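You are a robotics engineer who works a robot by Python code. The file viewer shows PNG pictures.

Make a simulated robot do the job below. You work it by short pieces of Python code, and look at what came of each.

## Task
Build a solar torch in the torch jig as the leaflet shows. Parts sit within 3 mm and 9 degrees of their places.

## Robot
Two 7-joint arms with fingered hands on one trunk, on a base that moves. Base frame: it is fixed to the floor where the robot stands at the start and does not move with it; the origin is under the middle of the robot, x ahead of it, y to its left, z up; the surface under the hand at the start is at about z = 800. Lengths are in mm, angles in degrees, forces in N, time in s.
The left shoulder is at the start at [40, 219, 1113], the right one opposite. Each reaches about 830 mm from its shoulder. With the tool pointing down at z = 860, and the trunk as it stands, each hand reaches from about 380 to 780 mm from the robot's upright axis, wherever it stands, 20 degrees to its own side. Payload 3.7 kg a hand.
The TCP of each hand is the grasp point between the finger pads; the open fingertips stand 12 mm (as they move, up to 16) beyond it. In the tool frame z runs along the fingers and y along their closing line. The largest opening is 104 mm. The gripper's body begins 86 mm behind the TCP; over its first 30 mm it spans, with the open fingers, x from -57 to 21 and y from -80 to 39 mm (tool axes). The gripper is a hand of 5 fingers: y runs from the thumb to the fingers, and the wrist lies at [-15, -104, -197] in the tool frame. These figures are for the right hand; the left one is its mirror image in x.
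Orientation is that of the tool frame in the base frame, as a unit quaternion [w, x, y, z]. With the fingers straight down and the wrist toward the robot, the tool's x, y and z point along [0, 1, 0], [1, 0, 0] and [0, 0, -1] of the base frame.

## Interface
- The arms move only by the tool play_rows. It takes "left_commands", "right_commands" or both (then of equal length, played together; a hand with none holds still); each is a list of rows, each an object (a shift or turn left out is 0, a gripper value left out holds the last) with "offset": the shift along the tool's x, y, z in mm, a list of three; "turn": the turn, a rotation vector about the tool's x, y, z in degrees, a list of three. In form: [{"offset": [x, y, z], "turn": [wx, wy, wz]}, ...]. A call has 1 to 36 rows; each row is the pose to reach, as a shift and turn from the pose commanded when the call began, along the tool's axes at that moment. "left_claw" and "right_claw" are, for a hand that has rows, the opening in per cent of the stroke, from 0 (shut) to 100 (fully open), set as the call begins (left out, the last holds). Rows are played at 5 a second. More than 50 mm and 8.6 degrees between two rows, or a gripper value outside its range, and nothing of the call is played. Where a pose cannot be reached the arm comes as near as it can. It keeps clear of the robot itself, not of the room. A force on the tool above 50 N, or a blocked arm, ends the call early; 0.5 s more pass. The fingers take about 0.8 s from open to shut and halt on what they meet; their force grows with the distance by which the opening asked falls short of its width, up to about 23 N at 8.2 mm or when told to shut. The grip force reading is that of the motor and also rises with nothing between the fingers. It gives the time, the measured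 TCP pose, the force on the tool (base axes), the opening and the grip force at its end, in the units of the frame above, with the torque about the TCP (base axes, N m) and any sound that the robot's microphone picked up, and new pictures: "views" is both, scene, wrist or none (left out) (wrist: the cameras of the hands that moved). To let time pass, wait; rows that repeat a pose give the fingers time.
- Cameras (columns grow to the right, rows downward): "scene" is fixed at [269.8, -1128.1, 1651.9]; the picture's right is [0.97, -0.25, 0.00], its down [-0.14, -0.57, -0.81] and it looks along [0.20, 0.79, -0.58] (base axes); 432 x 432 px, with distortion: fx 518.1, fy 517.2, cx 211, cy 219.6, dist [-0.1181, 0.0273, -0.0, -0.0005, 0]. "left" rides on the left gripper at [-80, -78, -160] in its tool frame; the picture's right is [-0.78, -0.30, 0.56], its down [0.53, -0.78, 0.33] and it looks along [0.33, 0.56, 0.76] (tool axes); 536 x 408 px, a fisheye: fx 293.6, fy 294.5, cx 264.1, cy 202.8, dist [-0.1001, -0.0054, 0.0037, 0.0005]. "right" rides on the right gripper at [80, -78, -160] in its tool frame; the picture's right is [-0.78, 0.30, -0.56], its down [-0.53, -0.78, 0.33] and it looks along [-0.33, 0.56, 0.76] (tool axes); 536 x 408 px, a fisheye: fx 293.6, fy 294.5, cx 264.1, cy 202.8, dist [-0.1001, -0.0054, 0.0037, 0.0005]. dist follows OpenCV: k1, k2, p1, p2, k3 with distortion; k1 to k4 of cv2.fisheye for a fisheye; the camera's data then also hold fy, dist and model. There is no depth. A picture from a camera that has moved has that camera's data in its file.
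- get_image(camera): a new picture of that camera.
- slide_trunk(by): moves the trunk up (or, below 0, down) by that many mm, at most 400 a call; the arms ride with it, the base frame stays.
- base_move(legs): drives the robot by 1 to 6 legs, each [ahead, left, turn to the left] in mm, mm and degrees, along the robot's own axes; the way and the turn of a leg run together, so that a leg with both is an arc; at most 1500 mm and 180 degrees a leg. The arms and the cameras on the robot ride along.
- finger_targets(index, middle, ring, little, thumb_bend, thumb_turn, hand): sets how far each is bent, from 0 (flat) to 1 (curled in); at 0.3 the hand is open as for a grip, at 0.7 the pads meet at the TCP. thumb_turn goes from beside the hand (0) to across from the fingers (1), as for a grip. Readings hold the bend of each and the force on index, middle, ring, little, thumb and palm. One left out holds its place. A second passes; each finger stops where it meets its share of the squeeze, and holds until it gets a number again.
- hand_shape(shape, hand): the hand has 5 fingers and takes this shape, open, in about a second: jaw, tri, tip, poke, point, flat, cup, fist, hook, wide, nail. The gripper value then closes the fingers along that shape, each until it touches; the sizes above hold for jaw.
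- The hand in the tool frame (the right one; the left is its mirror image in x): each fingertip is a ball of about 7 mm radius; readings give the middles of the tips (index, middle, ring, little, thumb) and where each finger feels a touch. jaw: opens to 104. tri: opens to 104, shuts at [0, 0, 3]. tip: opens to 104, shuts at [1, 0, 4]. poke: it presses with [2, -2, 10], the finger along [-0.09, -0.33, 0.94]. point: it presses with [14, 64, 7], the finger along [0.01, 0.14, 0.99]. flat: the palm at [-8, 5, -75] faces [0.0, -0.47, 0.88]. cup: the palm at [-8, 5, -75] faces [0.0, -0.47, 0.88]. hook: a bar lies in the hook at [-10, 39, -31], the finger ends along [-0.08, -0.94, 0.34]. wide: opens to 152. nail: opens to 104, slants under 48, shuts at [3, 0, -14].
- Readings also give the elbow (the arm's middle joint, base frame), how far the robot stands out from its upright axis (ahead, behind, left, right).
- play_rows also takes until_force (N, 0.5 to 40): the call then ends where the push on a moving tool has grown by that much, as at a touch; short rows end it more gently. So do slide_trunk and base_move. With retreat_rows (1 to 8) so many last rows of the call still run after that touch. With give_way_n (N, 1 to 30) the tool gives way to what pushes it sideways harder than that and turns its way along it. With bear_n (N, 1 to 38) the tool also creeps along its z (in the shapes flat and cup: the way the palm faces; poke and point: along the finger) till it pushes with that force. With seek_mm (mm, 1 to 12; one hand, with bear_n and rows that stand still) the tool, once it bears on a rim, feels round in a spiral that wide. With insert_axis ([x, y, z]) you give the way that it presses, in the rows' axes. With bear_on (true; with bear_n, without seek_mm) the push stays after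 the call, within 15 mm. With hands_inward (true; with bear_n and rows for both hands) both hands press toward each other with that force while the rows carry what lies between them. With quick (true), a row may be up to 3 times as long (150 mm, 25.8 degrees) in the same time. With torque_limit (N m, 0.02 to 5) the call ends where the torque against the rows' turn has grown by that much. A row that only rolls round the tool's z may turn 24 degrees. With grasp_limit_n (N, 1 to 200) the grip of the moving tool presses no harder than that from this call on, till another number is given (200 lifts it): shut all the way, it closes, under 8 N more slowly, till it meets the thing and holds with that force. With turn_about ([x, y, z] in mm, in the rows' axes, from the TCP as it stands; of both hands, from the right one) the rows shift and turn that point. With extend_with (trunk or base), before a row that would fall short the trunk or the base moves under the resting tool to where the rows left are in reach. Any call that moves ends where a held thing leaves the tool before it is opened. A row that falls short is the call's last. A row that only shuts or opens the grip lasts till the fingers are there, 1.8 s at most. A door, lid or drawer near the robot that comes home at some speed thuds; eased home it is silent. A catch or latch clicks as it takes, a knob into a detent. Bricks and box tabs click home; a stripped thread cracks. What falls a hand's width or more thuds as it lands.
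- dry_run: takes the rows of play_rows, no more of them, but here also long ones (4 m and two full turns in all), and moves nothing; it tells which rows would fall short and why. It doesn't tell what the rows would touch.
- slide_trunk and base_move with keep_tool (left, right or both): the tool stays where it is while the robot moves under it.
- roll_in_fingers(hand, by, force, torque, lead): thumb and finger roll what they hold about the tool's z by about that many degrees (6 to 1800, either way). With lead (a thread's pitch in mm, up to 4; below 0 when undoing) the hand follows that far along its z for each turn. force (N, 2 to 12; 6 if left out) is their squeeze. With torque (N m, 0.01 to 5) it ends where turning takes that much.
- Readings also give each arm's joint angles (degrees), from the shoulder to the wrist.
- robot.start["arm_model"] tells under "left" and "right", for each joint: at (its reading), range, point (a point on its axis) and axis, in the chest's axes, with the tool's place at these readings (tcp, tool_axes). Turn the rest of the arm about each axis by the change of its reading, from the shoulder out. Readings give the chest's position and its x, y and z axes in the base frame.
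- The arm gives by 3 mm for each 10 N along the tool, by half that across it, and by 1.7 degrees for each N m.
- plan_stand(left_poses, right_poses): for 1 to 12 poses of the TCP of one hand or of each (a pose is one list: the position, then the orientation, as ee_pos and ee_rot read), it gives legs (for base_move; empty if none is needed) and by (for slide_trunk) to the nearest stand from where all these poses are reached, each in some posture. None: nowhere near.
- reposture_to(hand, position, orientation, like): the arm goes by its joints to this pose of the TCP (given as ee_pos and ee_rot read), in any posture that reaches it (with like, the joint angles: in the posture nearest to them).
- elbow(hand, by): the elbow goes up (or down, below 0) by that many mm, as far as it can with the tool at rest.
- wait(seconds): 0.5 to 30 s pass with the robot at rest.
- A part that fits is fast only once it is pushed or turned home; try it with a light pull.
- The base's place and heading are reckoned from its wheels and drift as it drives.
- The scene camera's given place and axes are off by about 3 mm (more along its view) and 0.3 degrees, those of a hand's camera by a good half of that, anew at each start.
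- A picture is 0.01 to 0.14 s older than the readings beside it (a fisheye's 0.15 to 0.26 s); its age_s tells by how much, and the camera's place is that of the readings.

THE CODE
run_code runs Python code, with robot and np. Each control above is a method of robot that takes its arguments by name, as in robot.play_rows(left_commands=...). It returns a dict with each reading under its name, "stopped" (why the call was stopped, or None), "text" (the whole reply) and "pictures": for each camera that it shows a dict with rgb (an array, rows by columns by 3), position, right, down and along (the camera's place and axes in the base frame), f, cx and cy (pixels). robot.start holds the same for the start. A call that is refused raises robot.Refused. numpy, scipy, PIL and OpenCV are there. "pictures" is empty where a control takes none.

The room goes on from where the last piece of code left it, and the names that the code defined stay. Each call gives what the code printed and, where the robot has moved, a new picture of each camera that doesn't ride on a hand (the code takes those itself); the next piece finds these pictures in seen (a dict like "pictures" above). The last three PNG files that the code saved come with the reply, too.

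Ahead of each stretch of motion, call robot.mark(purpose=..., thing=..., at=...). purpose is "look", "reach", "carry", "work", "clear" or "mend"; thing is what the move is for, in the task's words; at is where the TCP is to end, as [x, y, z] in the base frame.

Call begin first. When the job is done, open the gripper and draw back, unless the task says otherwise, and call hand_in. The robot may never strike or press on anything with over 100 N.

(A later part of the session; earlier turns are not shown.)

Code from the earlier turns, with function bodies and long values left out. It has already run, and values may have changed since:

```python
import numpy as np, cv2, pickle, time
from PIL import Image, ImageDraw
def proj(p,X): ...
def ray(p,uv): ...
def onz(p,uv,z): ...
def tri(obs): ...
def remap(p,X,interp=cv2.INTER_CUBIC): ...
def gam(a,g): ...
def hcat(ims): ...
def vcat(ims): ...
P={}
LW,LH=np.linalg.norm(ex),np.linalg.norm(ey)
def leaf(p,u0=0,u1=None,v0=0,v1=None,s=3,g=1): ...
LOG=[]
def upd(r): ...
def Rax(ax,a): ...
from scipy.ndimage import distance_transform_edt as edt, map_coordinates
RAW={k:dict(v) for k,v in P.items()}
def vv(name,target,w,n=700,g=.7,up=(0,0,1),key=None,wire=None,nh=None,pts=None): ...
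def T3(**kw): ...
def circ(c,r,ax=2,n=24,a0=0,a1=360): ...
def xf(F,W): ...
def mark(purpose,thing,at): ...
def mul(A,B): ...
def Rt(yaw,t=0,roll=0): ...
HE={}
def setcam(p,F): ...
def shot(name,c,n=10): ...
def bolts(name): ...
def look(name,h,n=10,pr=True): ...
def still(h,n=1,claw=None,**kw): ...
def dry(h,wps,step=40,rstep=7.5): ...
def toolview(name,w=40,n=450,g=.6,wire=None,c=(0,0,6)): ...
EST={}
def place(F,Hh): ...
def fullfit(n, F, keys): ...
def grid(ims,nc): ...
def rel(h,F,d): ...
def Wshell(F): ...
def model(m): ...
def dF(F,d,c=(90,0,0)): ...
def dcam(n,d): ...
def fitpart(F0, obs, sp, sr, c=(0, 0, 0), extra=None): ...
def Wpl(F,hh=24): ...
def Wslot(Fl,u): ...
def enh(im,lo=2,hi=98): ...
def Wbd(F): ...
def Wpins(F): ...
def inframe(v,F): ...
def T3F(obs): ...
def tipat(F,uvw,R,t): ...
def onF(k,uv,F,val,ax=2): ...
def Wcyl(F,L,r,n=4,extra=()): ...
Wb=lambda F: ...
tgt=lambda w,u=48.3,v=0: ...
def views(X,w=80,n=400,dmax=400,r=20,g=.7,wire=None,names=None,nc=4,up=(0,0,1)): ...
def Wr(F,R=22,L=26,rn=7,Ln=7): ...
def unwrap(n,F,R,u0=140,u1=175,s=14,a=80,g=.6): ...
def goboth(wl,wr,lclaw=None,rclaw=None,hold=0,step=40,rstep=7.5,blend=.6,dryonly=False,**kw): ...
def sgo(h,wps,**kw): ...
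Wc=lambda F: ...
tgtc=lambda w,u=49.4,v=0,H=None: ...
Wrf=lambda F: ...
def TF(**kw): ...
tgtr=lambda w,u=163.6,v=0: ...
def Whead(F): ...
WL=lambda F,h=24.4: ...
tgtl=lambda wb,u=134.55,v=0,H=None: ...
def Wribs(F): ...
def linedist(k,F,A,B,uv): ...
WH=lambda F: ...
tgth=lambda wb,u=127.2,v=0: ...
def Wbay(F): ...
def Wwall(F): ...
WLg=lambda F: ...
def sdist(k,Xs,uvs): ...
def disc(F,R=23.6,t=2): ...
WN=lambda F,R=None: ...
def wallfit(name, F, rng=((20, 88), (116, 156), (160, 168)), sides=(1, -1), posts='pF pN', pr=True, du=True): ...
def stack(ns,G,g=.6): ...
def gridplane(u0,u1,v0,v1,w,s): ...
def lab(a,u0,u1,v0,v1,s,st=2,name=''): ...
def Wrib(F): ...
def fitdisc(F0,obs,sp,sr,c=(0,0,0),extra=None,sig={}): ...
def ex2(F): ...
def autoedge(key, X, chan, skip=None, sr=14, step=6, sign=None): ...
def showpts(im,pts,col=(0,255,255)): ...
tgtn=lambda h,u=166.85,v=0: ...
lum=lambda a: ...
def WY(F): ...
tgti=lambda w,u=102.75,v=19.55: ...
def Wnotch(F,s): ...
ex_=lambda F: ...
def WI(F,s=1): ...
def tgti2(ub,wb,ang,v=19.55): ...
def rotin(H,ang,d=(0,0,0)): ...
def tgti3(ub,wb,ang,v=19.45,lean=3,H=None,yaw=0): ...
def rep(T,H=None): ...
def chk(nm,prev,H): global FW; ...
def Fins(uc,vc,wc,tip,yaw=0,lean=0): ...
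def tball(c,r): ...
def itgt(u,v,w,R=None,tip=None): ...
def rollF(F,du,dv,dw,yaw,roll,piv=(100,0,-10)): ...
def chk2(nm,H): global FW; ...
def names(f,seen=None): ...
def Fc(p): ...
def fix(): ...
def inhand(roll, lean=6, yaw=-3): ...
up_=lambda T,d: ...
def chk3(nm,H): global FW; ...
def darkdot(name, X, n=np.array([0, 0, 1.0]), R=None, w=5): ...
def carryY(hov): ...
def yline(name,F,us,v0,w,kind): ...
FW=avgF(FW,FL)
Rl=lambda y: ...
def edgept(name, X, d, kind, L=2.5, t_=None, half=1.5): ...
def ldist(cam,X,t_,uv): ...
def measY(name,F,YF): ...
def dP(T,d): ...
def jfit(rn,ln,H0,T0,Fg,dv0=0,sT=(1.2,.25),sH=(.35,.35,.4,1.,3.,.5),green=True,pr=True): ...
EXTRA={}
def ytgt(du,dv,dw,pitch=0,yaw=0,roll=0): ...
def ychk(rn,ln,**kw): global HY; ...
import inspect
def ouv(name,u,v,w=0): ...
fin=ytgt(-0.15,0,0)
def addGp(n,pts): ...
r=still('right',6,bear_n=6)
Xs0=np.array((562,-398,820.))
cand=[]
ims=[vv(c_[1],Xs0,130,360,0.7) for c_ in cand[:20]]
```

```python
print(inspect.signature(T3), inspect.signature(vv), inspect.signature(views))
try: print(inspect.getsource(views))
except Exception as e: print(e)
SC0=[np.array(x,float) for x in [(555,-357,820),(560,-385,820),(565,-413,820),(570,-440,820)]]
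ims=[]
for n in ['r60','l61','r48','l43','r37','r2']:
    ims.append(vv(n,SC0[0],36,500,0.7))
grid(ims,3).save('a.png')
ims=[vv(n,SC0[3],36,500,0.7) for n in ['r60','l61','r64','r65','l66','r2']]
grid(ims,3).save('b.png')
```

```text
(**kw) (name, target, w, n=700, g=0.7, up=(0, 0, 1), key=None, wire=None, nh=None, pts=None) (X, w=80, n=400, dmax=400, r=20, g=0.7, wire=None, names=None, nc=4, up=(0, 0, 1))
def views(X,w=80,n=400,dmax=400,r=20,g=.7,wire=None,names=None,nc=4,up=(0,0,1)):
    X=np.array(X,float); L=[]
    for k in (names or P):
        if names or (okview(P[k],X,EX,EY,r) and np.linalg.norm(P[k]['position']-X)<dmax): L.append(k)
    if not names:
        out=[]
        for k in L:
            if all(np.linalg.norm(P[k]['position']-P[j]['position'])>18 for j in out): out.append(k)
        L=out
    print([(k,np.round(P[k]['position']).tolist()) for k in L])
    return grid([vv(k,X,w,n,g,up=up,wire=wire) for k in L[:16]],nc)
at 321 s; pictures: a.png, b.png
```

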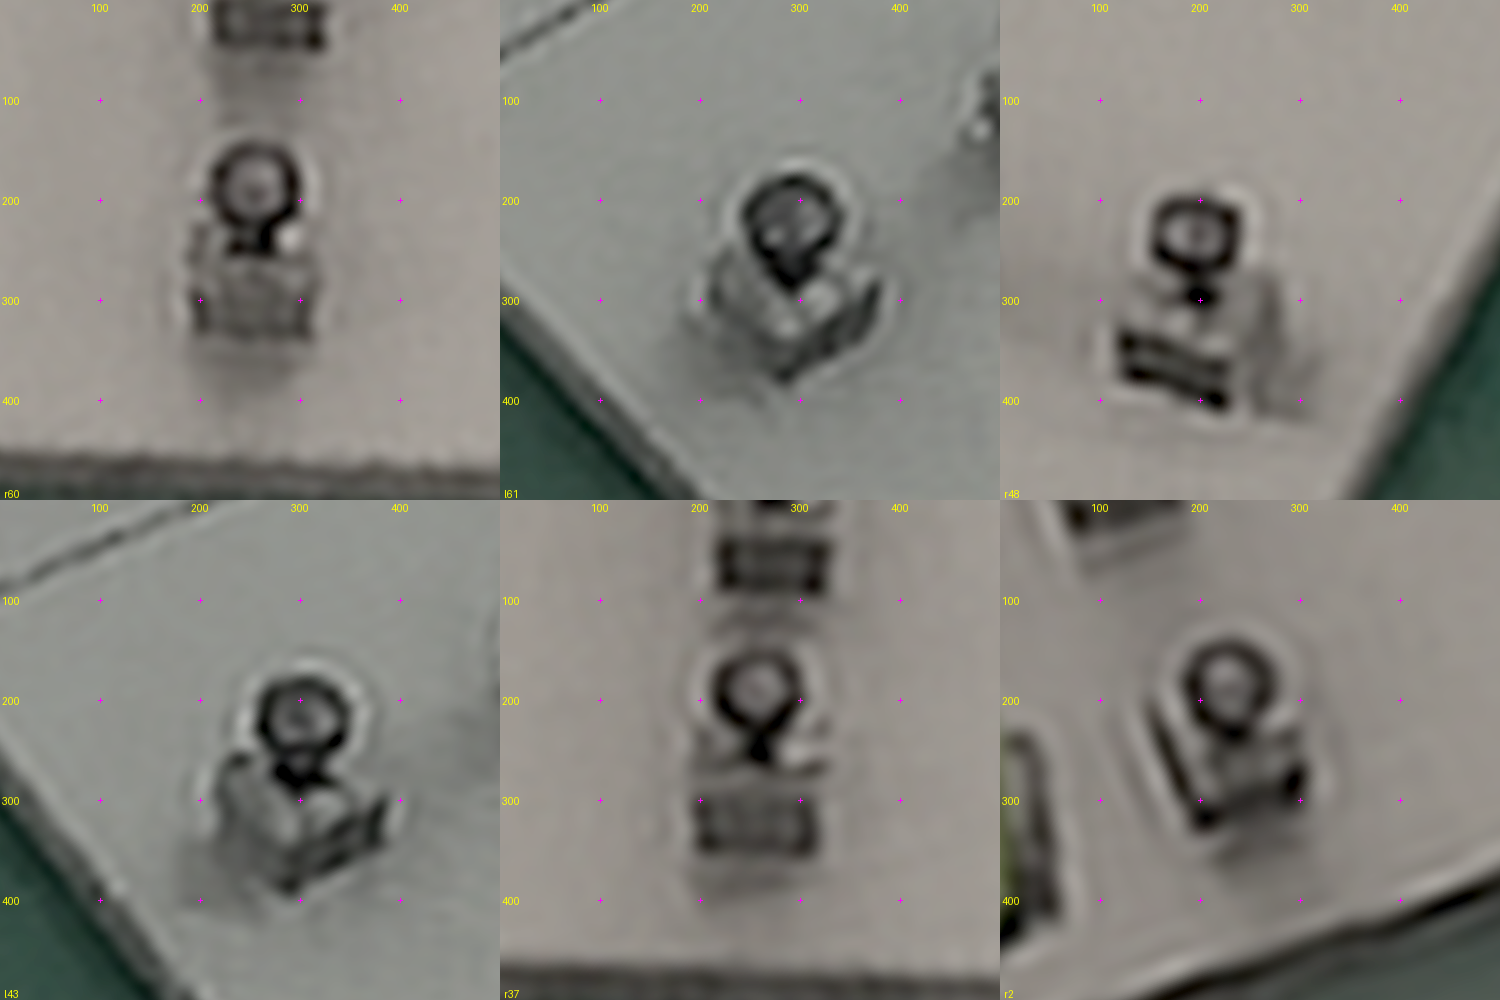

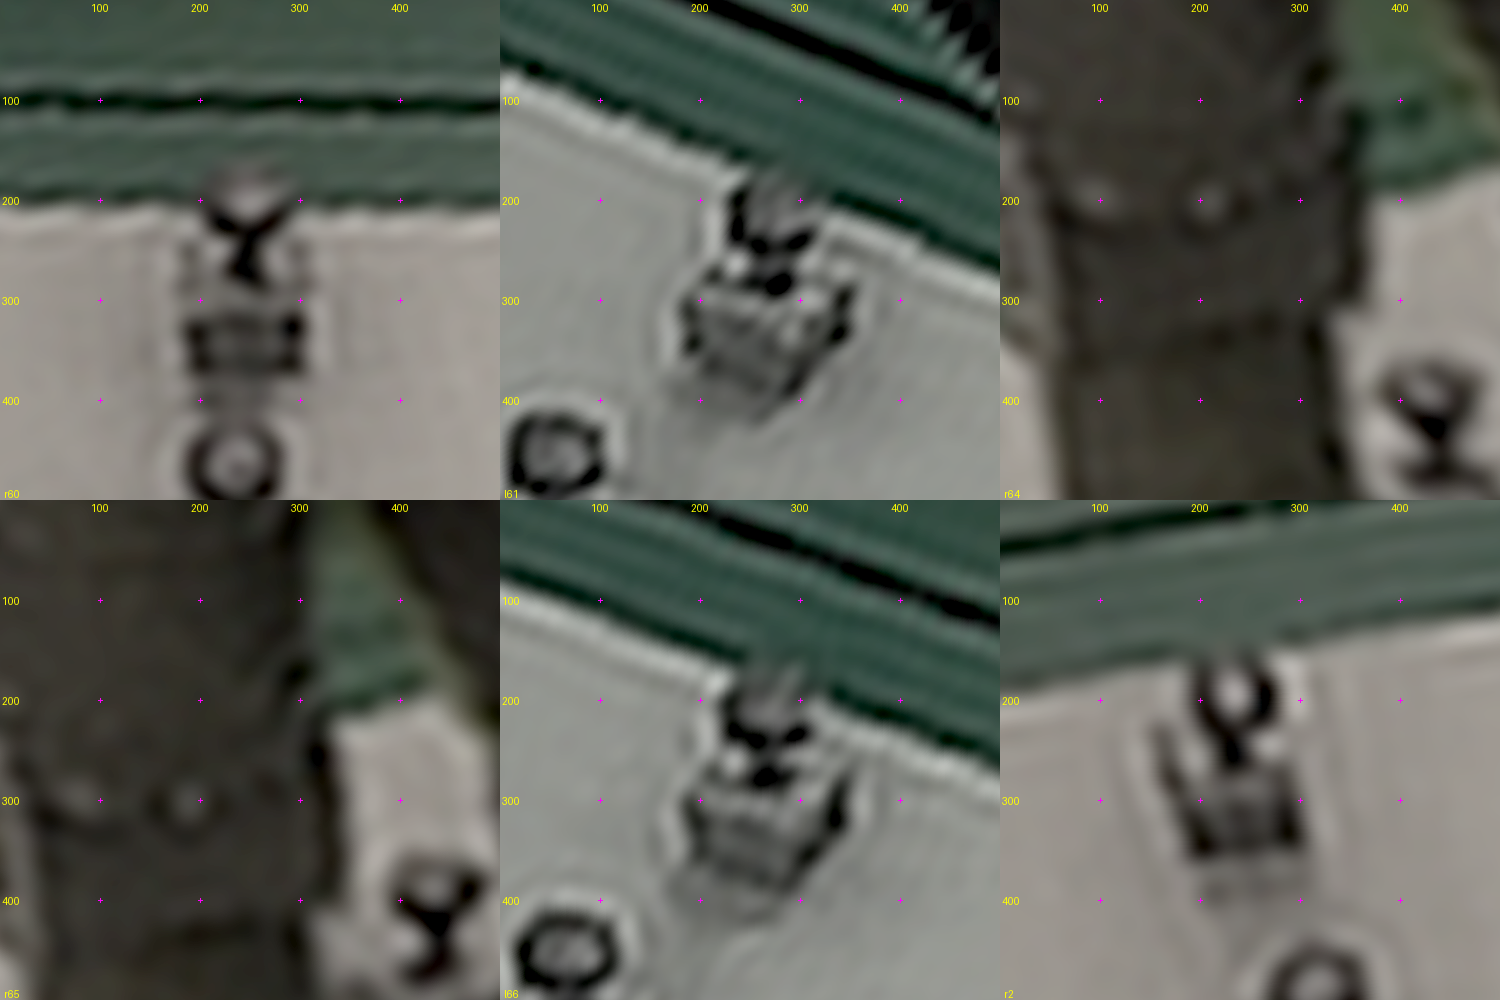

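```python
for n in ['r60','l61','r48','l43','r37','r2']: vv(n,SC0[0],36,500,0.7)
print('head centre'); X1=T3(r60=(255,188),l61=(292,216),r48=(197,235),l43=(303,220),r37=(258,192),r2=(229,184))
print('shank foot'); X2=T3(r60=(253,250),l61=(292,280),r48=(200,298),l43=(299,283),r37=(258,257))
print('block bottom corner'); X3=T3(r60=(313,338),l61=(285,383),l43=(288,393),r37=(314,355),r2=(303,290))
print(X1,X2,X3)
def headfit(n,X,R=3.2,w=3):
    # match a dark disc with lighter middle
    cam=P[n]; a=X-cam['position']; a/=np.linalg.norm(a); e1=np.cross(a,[0,0,1.]); e1/=np.linalg.norm(e1); e2=np.cross(a,e1)
    c=np.linspace(-8,8,129); U,W=np.meshgrid(c,c)
    im=remap(cam,X+U[...,None]*e1+W[...,None]*e2,cv2.INTER_LANCZOS4).astype(float).mean(-1)
    t=np.linspace(0,2*np.pi,48,endpoint=False); t=t[~((np.sin(t)>0.75))]
    b=abs(a[2])*R+0.9*np.hypot(a[0],a[1])
    best=None
    for du in np.arange(-w,w+.01,.125):
        for dv in np.arange(-w,w+.01,.125):
            f=lambda s: map_coordinates(im,[(dv+(b+s)*np.sin(t)+8)*8,(du+(R+s)*np.cos(t)+8)*8],order=1).mean()
            sc=f(.6)-f(-.6)
            if best is None or sc>best[0]: best=(sc,du,dv)
    return proj(cam,X+best[1]*e1+best[2]*e2),best[0]
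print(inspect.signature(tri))
```

```text
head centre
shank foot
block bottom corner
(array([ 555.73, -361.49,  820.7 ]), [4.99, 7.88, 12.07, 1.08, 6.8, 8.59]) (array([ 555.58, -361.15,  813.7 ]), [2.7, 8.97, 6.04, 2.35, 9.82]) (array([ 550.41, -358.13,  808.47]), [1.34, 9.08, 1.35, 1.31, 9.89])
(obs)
at 321 s; pictures: none, as the robot has not moved
```

```python
SC=[]
for i in range(4):
    X0_=np.array((555.7,-361.5,820.7))+i*np.array((5.1,-26.6,0))
    ob=[]
    for n in ['r60','r62','l61','l43','l66','r37','r2','l55','r34','l47','r14','r48','r72','l75']:
        try:
            uv,sc=headfit(n,X0_); 
            if sc>14: ob.append((n,uv,sc))
        except Exception as e: pass
    for it in range(3):
        A=np.zeros((3,3)); b=np.zeros(3)
        rays=[(P[n]['position'],ray(P[n],uv)) for n,uv,sc in ob]
        rays=[(o,(d[1] if isinstance(d,tuple) else d)) for o,d in rays]
        for o,d in rays:
            d=d/np.linalg.norm(d); M=np.eye(3)-np.outer(d,d); A+=M; b+=M@o
        X=np.linalg.solve(A,b); rs=[np.linalg.norm(np.cross(X-o,d/np.linalg.norm(d))) for o,d in rays]
        if it<2: ob=[o for o,e in zip(ob,rs) if e<max(1.2,np.median(rs)*1.6)]
    print(i,np.round(X,2),[(o[0],round(e,1)) for o,e in zip(ob,rs)]); SC.append(X)
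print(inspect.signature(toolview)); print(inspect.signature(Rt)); print(Rt(0,0,20)); print(Rt(0,20,0))
print([ (i,type(l)) for i,l in enumerate(LOG[-2:])], len(LOG))
print(RAW['r60'].keys())
```

```text
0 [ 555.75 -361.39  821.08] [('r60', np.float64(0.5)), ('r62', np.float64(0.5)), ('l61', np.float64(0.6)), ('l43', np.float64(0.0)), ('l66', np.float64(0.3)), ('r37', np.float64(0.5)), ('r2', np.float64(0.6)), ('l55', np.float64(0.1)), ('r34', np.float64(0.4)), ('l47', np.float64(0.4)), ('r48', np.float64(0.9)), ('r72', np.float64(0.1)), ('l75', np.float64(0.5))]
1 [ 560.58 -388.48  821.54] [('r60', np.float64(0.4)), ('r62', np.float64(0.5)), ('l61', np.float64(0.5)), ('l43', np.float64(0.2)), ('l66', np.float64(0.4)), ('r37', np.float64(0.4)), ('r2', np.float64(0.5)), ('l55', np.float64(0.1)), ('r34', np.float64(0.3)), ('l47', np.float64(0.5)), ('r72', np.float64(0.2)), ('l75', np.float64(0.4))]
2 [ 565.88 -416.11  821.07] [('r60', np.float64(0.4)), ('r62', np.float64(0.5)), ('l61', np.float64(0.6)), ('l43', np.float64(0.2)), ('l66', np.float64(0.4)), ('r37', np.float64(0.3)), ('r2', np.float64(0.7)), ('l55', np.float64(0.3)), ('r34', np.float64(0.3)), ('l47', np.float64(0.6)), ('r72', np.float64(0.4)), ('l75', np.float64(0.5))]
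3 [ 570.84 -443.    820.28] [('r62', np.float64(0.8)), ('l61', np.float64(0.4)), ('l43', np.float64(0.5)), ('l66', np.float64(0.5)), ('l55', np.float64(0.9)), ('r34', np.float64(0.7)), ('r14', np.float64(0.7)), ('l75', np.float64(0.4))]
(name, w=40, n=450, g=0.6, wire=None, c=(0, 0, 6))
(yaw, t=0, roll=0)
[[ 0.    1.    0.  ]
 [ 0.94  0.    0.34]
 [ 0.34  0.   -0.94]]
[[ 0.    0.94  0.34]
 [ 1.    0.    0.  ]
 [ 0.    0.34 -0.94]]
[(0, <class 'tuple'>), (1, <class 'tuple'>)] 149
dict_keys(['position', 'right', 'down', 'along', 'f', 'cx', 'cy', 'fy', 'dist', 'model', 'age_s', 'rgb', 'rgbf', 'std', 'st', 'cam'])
at 321 s; pictures: none, as the robot has not moved
```

```python
for l in LOG:
    s=str(l)
    if 'snap' in s or 'click' in s or 'thud' in s or 'heard' in s: print(s[:200])
print(str(LOG[-1])[:600])
cl=[(n,RAW[n]['st'].get('right_finger_gap'),RAW[n]['st'].get('right_shape')) for n in RAW if n.startswith('r') and 'st' in RAW[n]]
print([c for c in cl if c[1] is not None and c[1]<9])
def Wsc(F,L=11):
    return xf(F,[circ((0,0,1.1),3.2),circ((0,0,-1.1),3.2),circ((0,0,-1.1-L),1.2),np.array([(0,0,0),(0,0,-1.1-L)])])
```

```text
('right', [(array([ 451.8 , -161.35,  852.61]), array([[ 0.19, -0.98, -0.04],
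       [-0.98, -0.19, -0.03],
       [ 0.02,  0.04, -1.  ]]))], "time_s: 319.2\nleft_ee_pos: [405.2, 30.6, 904.2]\nleft_ee_rot: [0.0, 0.689, 0.725, 0.0]\nleft_force: [0.0, -0.4, -0.3]\nleft_wrist_torque: [0.02, -0.02, 0.02]\nleft_finger_gap: 8.7\nleft_grasp_force: 0.2\nleft_shape: tip\nleft_bend: [0.66, 0.93, 0.95, 0.96, 0.66, 1.0]\nleft_finger forces: [0.1, 0.0, 0.1, 0.0, 0.1, 0.1]\nleft_fingertips: [[-1.2, 10.6, 4.3], [8.5, -3.5, -47.2], [24.9, -6.6, -55.3], [36.2, -7.6, -62.2], [-0.3, -11.3, 3.0]]\nleft_joint angl
[('r5', 8.5, 'tip'), ('r6', 5.2, 'tip'), ('r7', 6.6, 'tip'), ('r8', 4.8, 'tip'), ('r9', 4.2, 'tip'), ('r10', 4.2, 'tip'), ('r11', 4.2, 'tip'), ('r12', 4.3, 'tip'), ('r40', 8.4, 'tip'), ('r41', 8.9, 'tip'), ('r47', 0.0, 'tip'), ('r48', 0.1, 'tip'), ('r49', 0.1, 'tip'), ('r50', 0.1, 'tip'), ('r51', 0.1, 'tip'), ('r52', 0.1, 'tip'), ('r66', 0.9, 'tip'), ('r67', 0.9, 'tip'), ('r68', 0.9, 'tip'), ('r69', 0.9, 'tip'), ('r70', 0.9, 'tip'), ('r71', 0.9, 'tip'), ('r72', 3.7, 'tip'), ('r73', 0.0, 'tip'), ('r74', 5.3, 'tip')]
at 321 s; pictures: none, as the robot has not moved
```

```python
ims=[]
for n in ['r6','r8','r74']:
    print(n,RAW[n]['st']['right_fingertips'][0],RAW[n]['st']['right_fingertips'][4])
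    for ro in (0,12,25):
        Hs_=(np.array((0.4,-0.3,3.8)),Rax((0,1,0),ro)@np.diag([1,-1,-1.]))
        try: ims.append(toolview(n,50,400,0.6,wire=Wsc(Hs_)))
        except Exception as e: print(e)
grid(ims,3).save('a.png')
print(np.round(xf(Hs_,np.array((0,0,-12.))),1))
```

```text
r6 [0.4, 8.8, 4.0] [0.3, -10.1, 3.3]
r8 [0.6, 10.3, 4.2] [0.7, -9.2, 3.5]
r74 [0.6, 10.1, 4.1] [0.2, -10.3, 2.6]
[ 5.5 -0.3 14.7]
at 321 s; pictures: a.png
```

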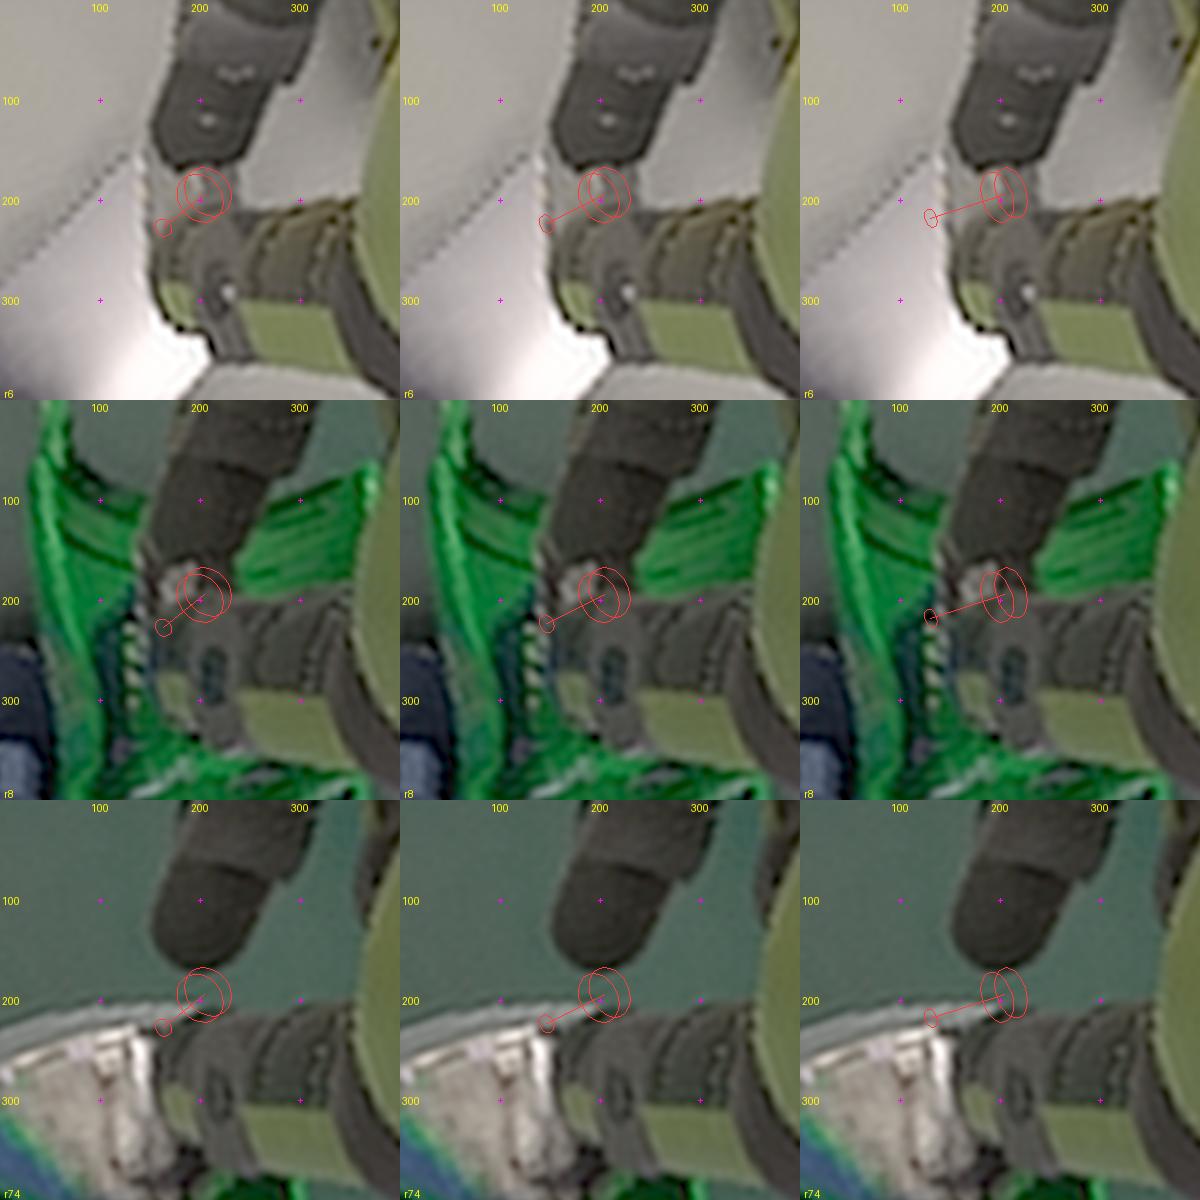

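```python
HOL=[(7.2,10.9),(7.2,-10.9),(117.3,10.9),(117.3,-10.9)]
def tryp(h,wps):
    import io,contextlib
    with contextlib.redirect_stdout(io.StringIO()):
        try: r=dry(h,wps,400,60)
        except Exception as e: return 'ERR '+str(e)[:80]
    return 'ok' if 'every row' in r['text'] else r['text'].split('\n')[0][:150]
p0,R0=EST['right']
for ro in (-20,):
  for yw in (10,-20,-50,-80,-100,-120,-140):
    R_=Rt(yw,0,ro); a=(p0+[0,0,50],R0)
    print(ro,yw,'tail',tryp('right',[a,(xf(FW,(60,0,80)),R_),(xf(FW,(7,11,28)),R_)]))
    print(ro,yw,'front',tryp('right',[a,(xf(FW,(100,0,80)),R_),(xf(FW,(117,11,28)),R_)]))
    print(ro,yw,'screw',tryp('right',[a,(xf(FW,(200,30,80)),R_),(SC[3]+[0,0,3],R_)]))
```

```text
-20 10 tail ok
-20 10 front ok
-20 10 screw ok
-20 -20 tail right hand would fall short: row 5 (row 5: the arm would meet the other arm; short by 10.0 mm and 0.0 degrees; the last pose is in reach with the trun
-20 -20 front ok
-20 -20 screw ok
-20 -50 tail ok
-20 -50 front ok
-20 -50 screw ok
-20 -80 tail ok
-20 -80 front ok
-20 -80 screw ok
-20 -100 tail ok
-20 -100 front ok
-20 -100 screw right hand would fall short: row 4 (row 4: joint 4 at its end (1 is at the shoulder); short by 30.0 mm and 0.0 degrees; no clear posture reaches the l
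-20 -120 tail ok
-20 -120 front ok
-20 -120 screw right hand would fall short: row 2, 3 (row 2: the arm is stretched; short by 40.0 mm and 6.0 degrees; no clear posture reaches the last pose from here
-20 -140 tail ok
-20 -140 front ok
-20 -140 screw right hand would fall short: row 2, 3 (row 2: joint 3, 6 at its end (1 is at the shoulder); short by 84.0 mm and 7.0 degrees; no clear posture reaches
at 321 s; pictures: scene
```

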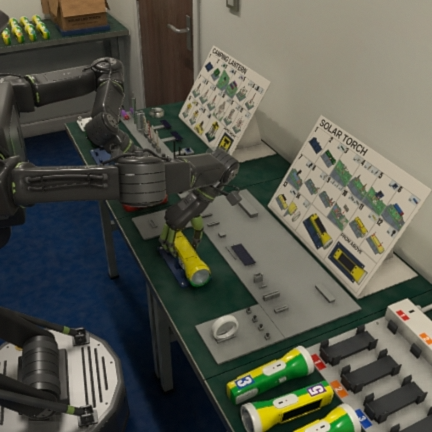

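```python
T=EST['right']
mark('clear','yellow shell',T[0]+[0,0,45])
still('right',2,claw=50)
r=sgo('right',[(T[0]+[3,-12,48],T[1])],step=16)
upd(robot.hand_shape(shape='tip',hand='right'))
shot('r85','right'); P['r85']=setcam(P['r85'],mul(EST['right'],HE['right']))
look('l84','left')
vv('r85',xf(FW,(110,0,5)),190,1000,0.7).save('a.png')
vv('l84',xf(FW,(80,0,5)),200,1000,0.7,wire=Wwall(FW)).save('b.png')
```

```text
[322.8] stop=None pos=[452.1, -159.9, 855.4] F=[0.6, 0.0, -0.3] T=[0.01, 0.03, 0.0] gap=52.2 gf=0.2 ff=[0.0, 0.0, 0.0, 0.0, 0.0, 0.0]
    right joints allow a turn about the tool's z of: [130.0, -210.0]
   tips [9.7, 32.8, 3.7] [0.4, -34.0, 3.5] touch None meanF [-0.16, -0.38, 0.24]
5 rows: every row is in reach
right fingertips at the last pose, as now bent (base frame): [[424.0, -188.0, 898.0], [421.0, -171.0, 897.0], [458.0, -145.0, 956.0], [457.0, -133.0, 962.0], [488.0, -166.0, 896.0]]
[324.1] stop=None pos=[455.7, -172.7, 899.6] F=[-0.3, 0.8, 1.2] T=[0.04, -0.01, 0.03] gap=52.2 gf=0.0 ff=[0.0, 0.0, 0.0, 0.0, 0.1, 0.0]
    right joints allow a turn about the tool's z of: [130.0, -210.0]
l84 30 before 0.31 after 0.15 [-0.44 -0.01 -0.18 -0.01 -0.03 -0.04]
  true [404.43  28.93 905.16] bias [-0.87 -1.57  0.96] yaw 3.0 bolts 2
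at 326 s; pictures: scene, a.png, b.png
```

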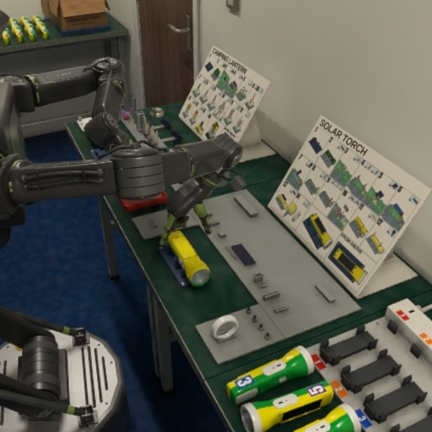

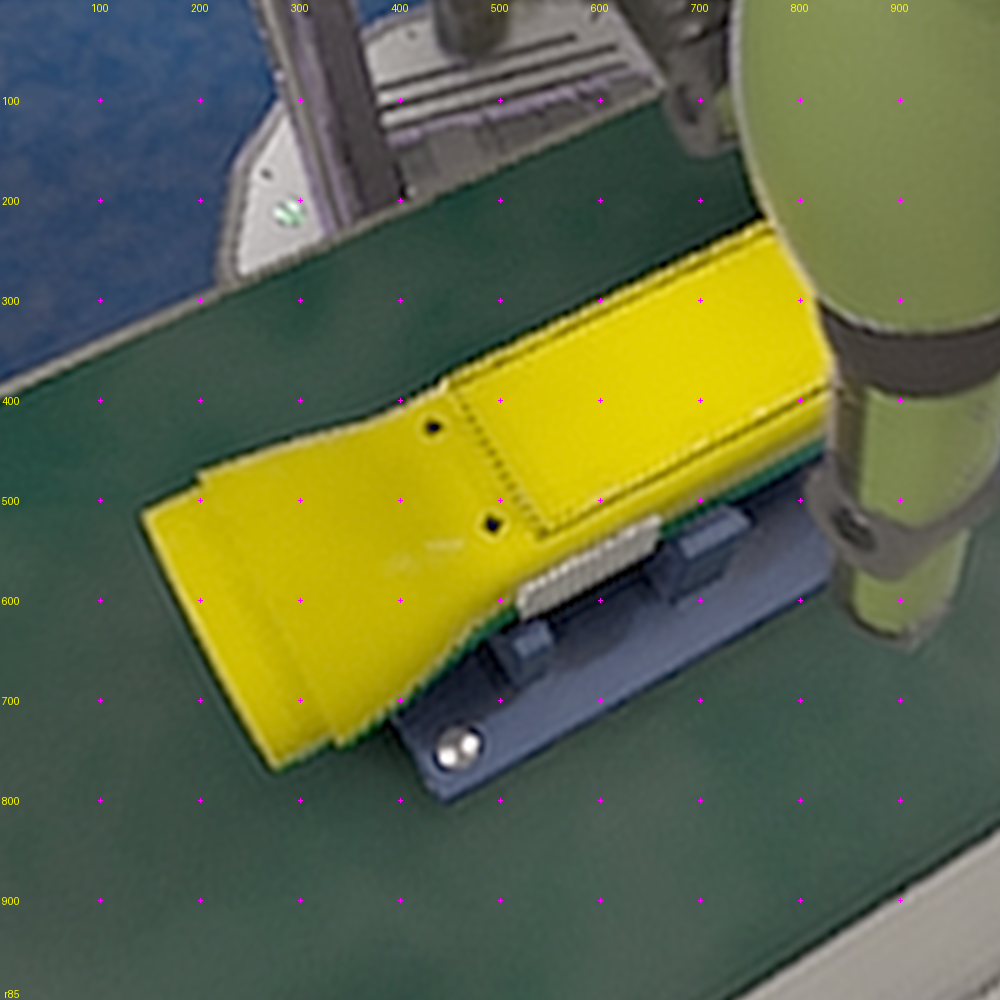

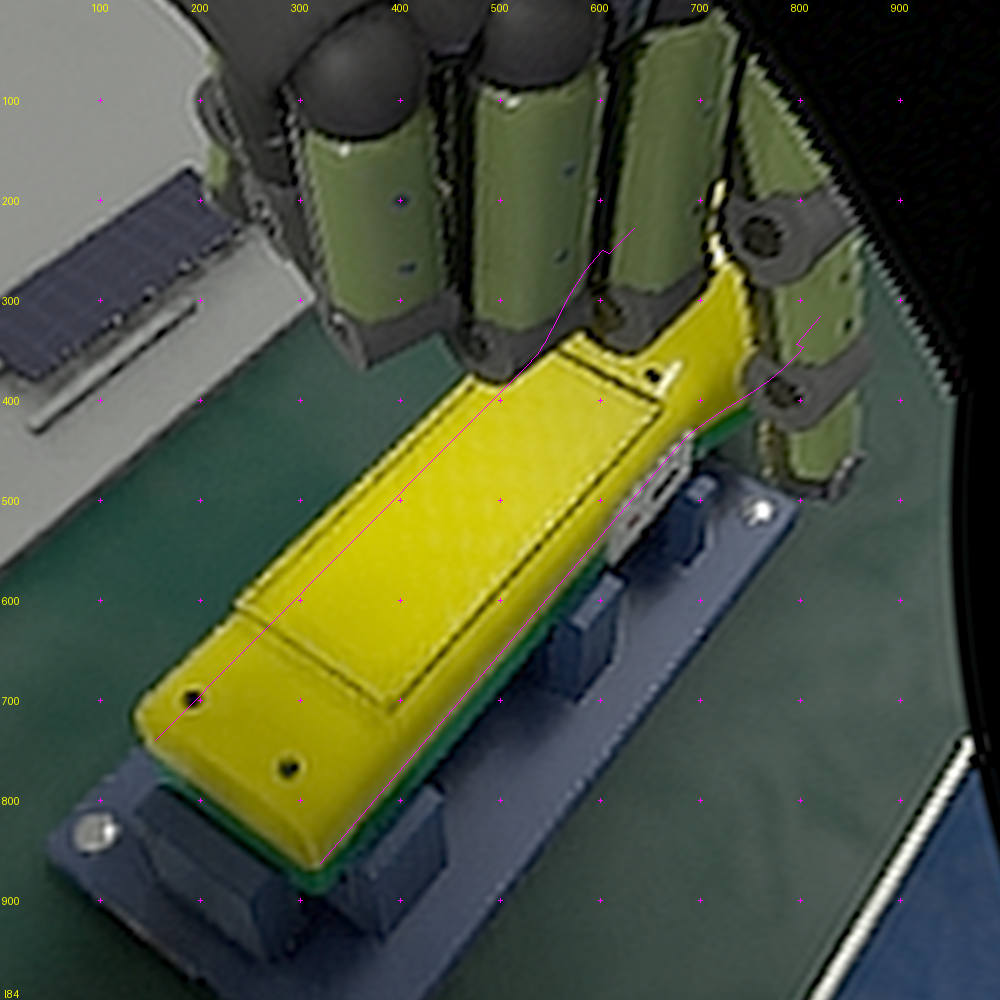

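```python
def Rs(yaw): return Rt(yaw,3,-22)
print(Rs(-55)@np.array((0.3,19.5,1.1)))
PS=np.array((0.4,-0.3,3.5))
def spose(X,yaw): R=Rs(yaw); return (np.array(X,float)-R@PS,R)
ZS=821.2
for s_ in SC: s_[2]=ZS
mark('reach','screw 1',spose(SC[0]+[0,0,1],-55)[0])
r=sgo('right',[(np.array((535,-310,893.)),Rs(-68)),spose(SC[0]+[0,0,16],-55)],claw=16,step=30,hold=1)
look('r86','right')
Image.fromarray(gam(P['r86']['rgb'],.8)).resize((1072,816),Image.LANCZOS).save('a.png')
hcat([vv('r86',SC[0],50,700,0.7,wire=Wsc((SC[0],np.eye(3)))),vv('r86',xf(FW,(140,15,0)),110,700,0.7)]).save('b.png')
```

```text
[ 11.09 -16.08  -0.11]
18 rows: every row is in reach
right fingertips at the last pose, as now bent (base frame): [[591.0, -407.0, 839.0], [562.0, -349.0, 884.0], [550.0, -353.0, 897.0], [542.0, -357.0, 908.0], [524.0, -312.0, 833.0]]
[330.6] stop=None pos=[558.1, -360.5, 838.5] F=[-0.3, -0.9, 0.9] T=[-0.02, 0.03, 0.03] gap=17.9 gf=0.0 ff=[0.0, 0.1, 0.0, 0.0, 0.0, 0.1]
    right joints allow a turn about the tool's z of: [50.0, -70.0]
r86 2 before 2.55 after 0.84 [-0.42  1.83  0.06 -0.04  0.09  0.05]
  true [ 558.2  -362.47  839.85] bias [ 0.1  -1.97  1.35] yaw -54.8 bolts 0
at 331 s; pictures: scene, a.png, b.png
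```

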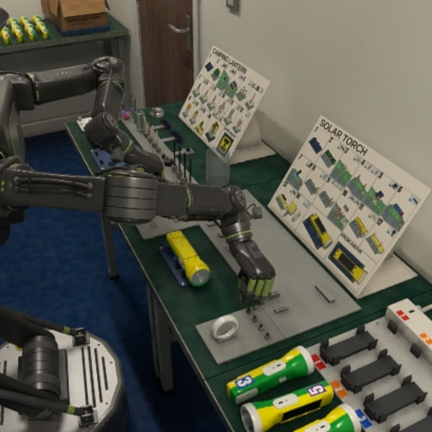

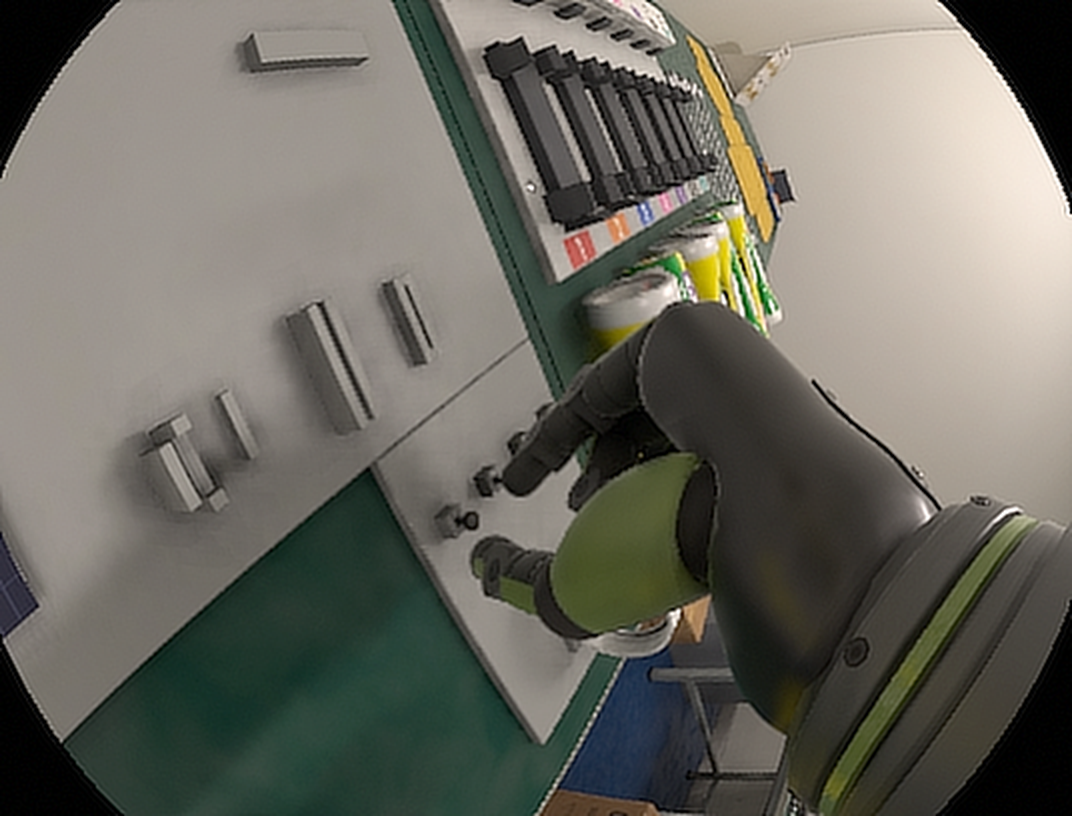

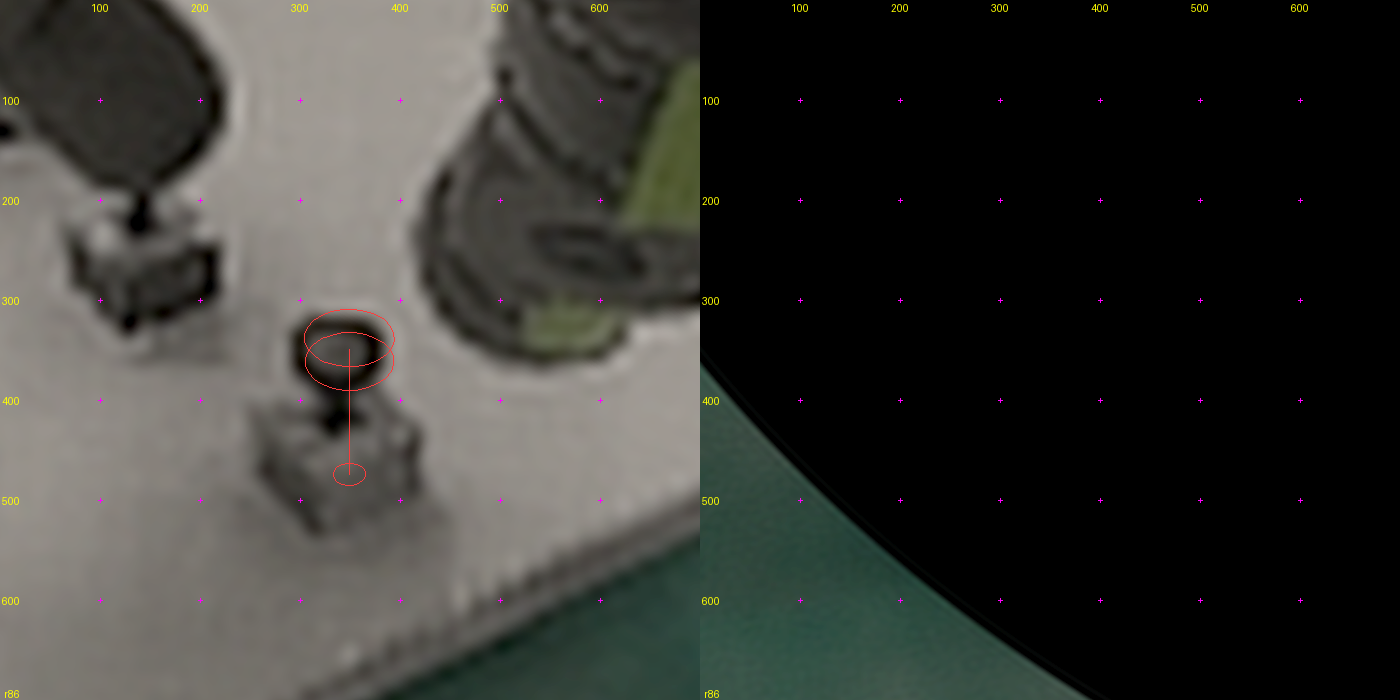

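```python
look('l85','left')
vv('l85',xf(FW,(85,0,5)),200,900,0.7).save('c.png')
ZT=808.6
pts2=[(540,742),(372,465),(528,340),(250,72),(180,510),(340,432),(420,365),(38,607)]
FE=[onz(P['r86'],np.array(p)/2-.25,ZT) for p in pts2]
print(np.round(FE,1))
for j,sel in enumerate([(0,1,2),(3,4,5,6)]):
    rows_=[]
    for i in sel:
        rows_.append(hcat([vv(n,FE[i],40,300,0.7,key='%s_%d'%(n,i)) for n in ['r86','r60','l61','r2','l66','r37']]))
    vcat(rows_).save('ab'[j]+'.png')
```

```text
l85 31 before 0.48 after 0.10 [-0.57 -0.19 -0.28 -0.02 -0.08  0.01]
  true [404.4   28.47 905.29] bias [-0.9  -1.53  0.99] yaw 3.0 bolts 2
[[ 435.5 -367.2  808.6]
 [ 587.6 -337.5  808.6]
 [ 607.8 -449.9  808.6]
 [ 734.4 -324.   808.6]
 [ 600.  -266.5  808.6]
 [ 601.6 -329.   808.6]
 [ 612.9 -374.   808.6]
 [ 594.3 -211.2  808.6]]
at 331 s; pictures: c.png, a.png, b.png
```

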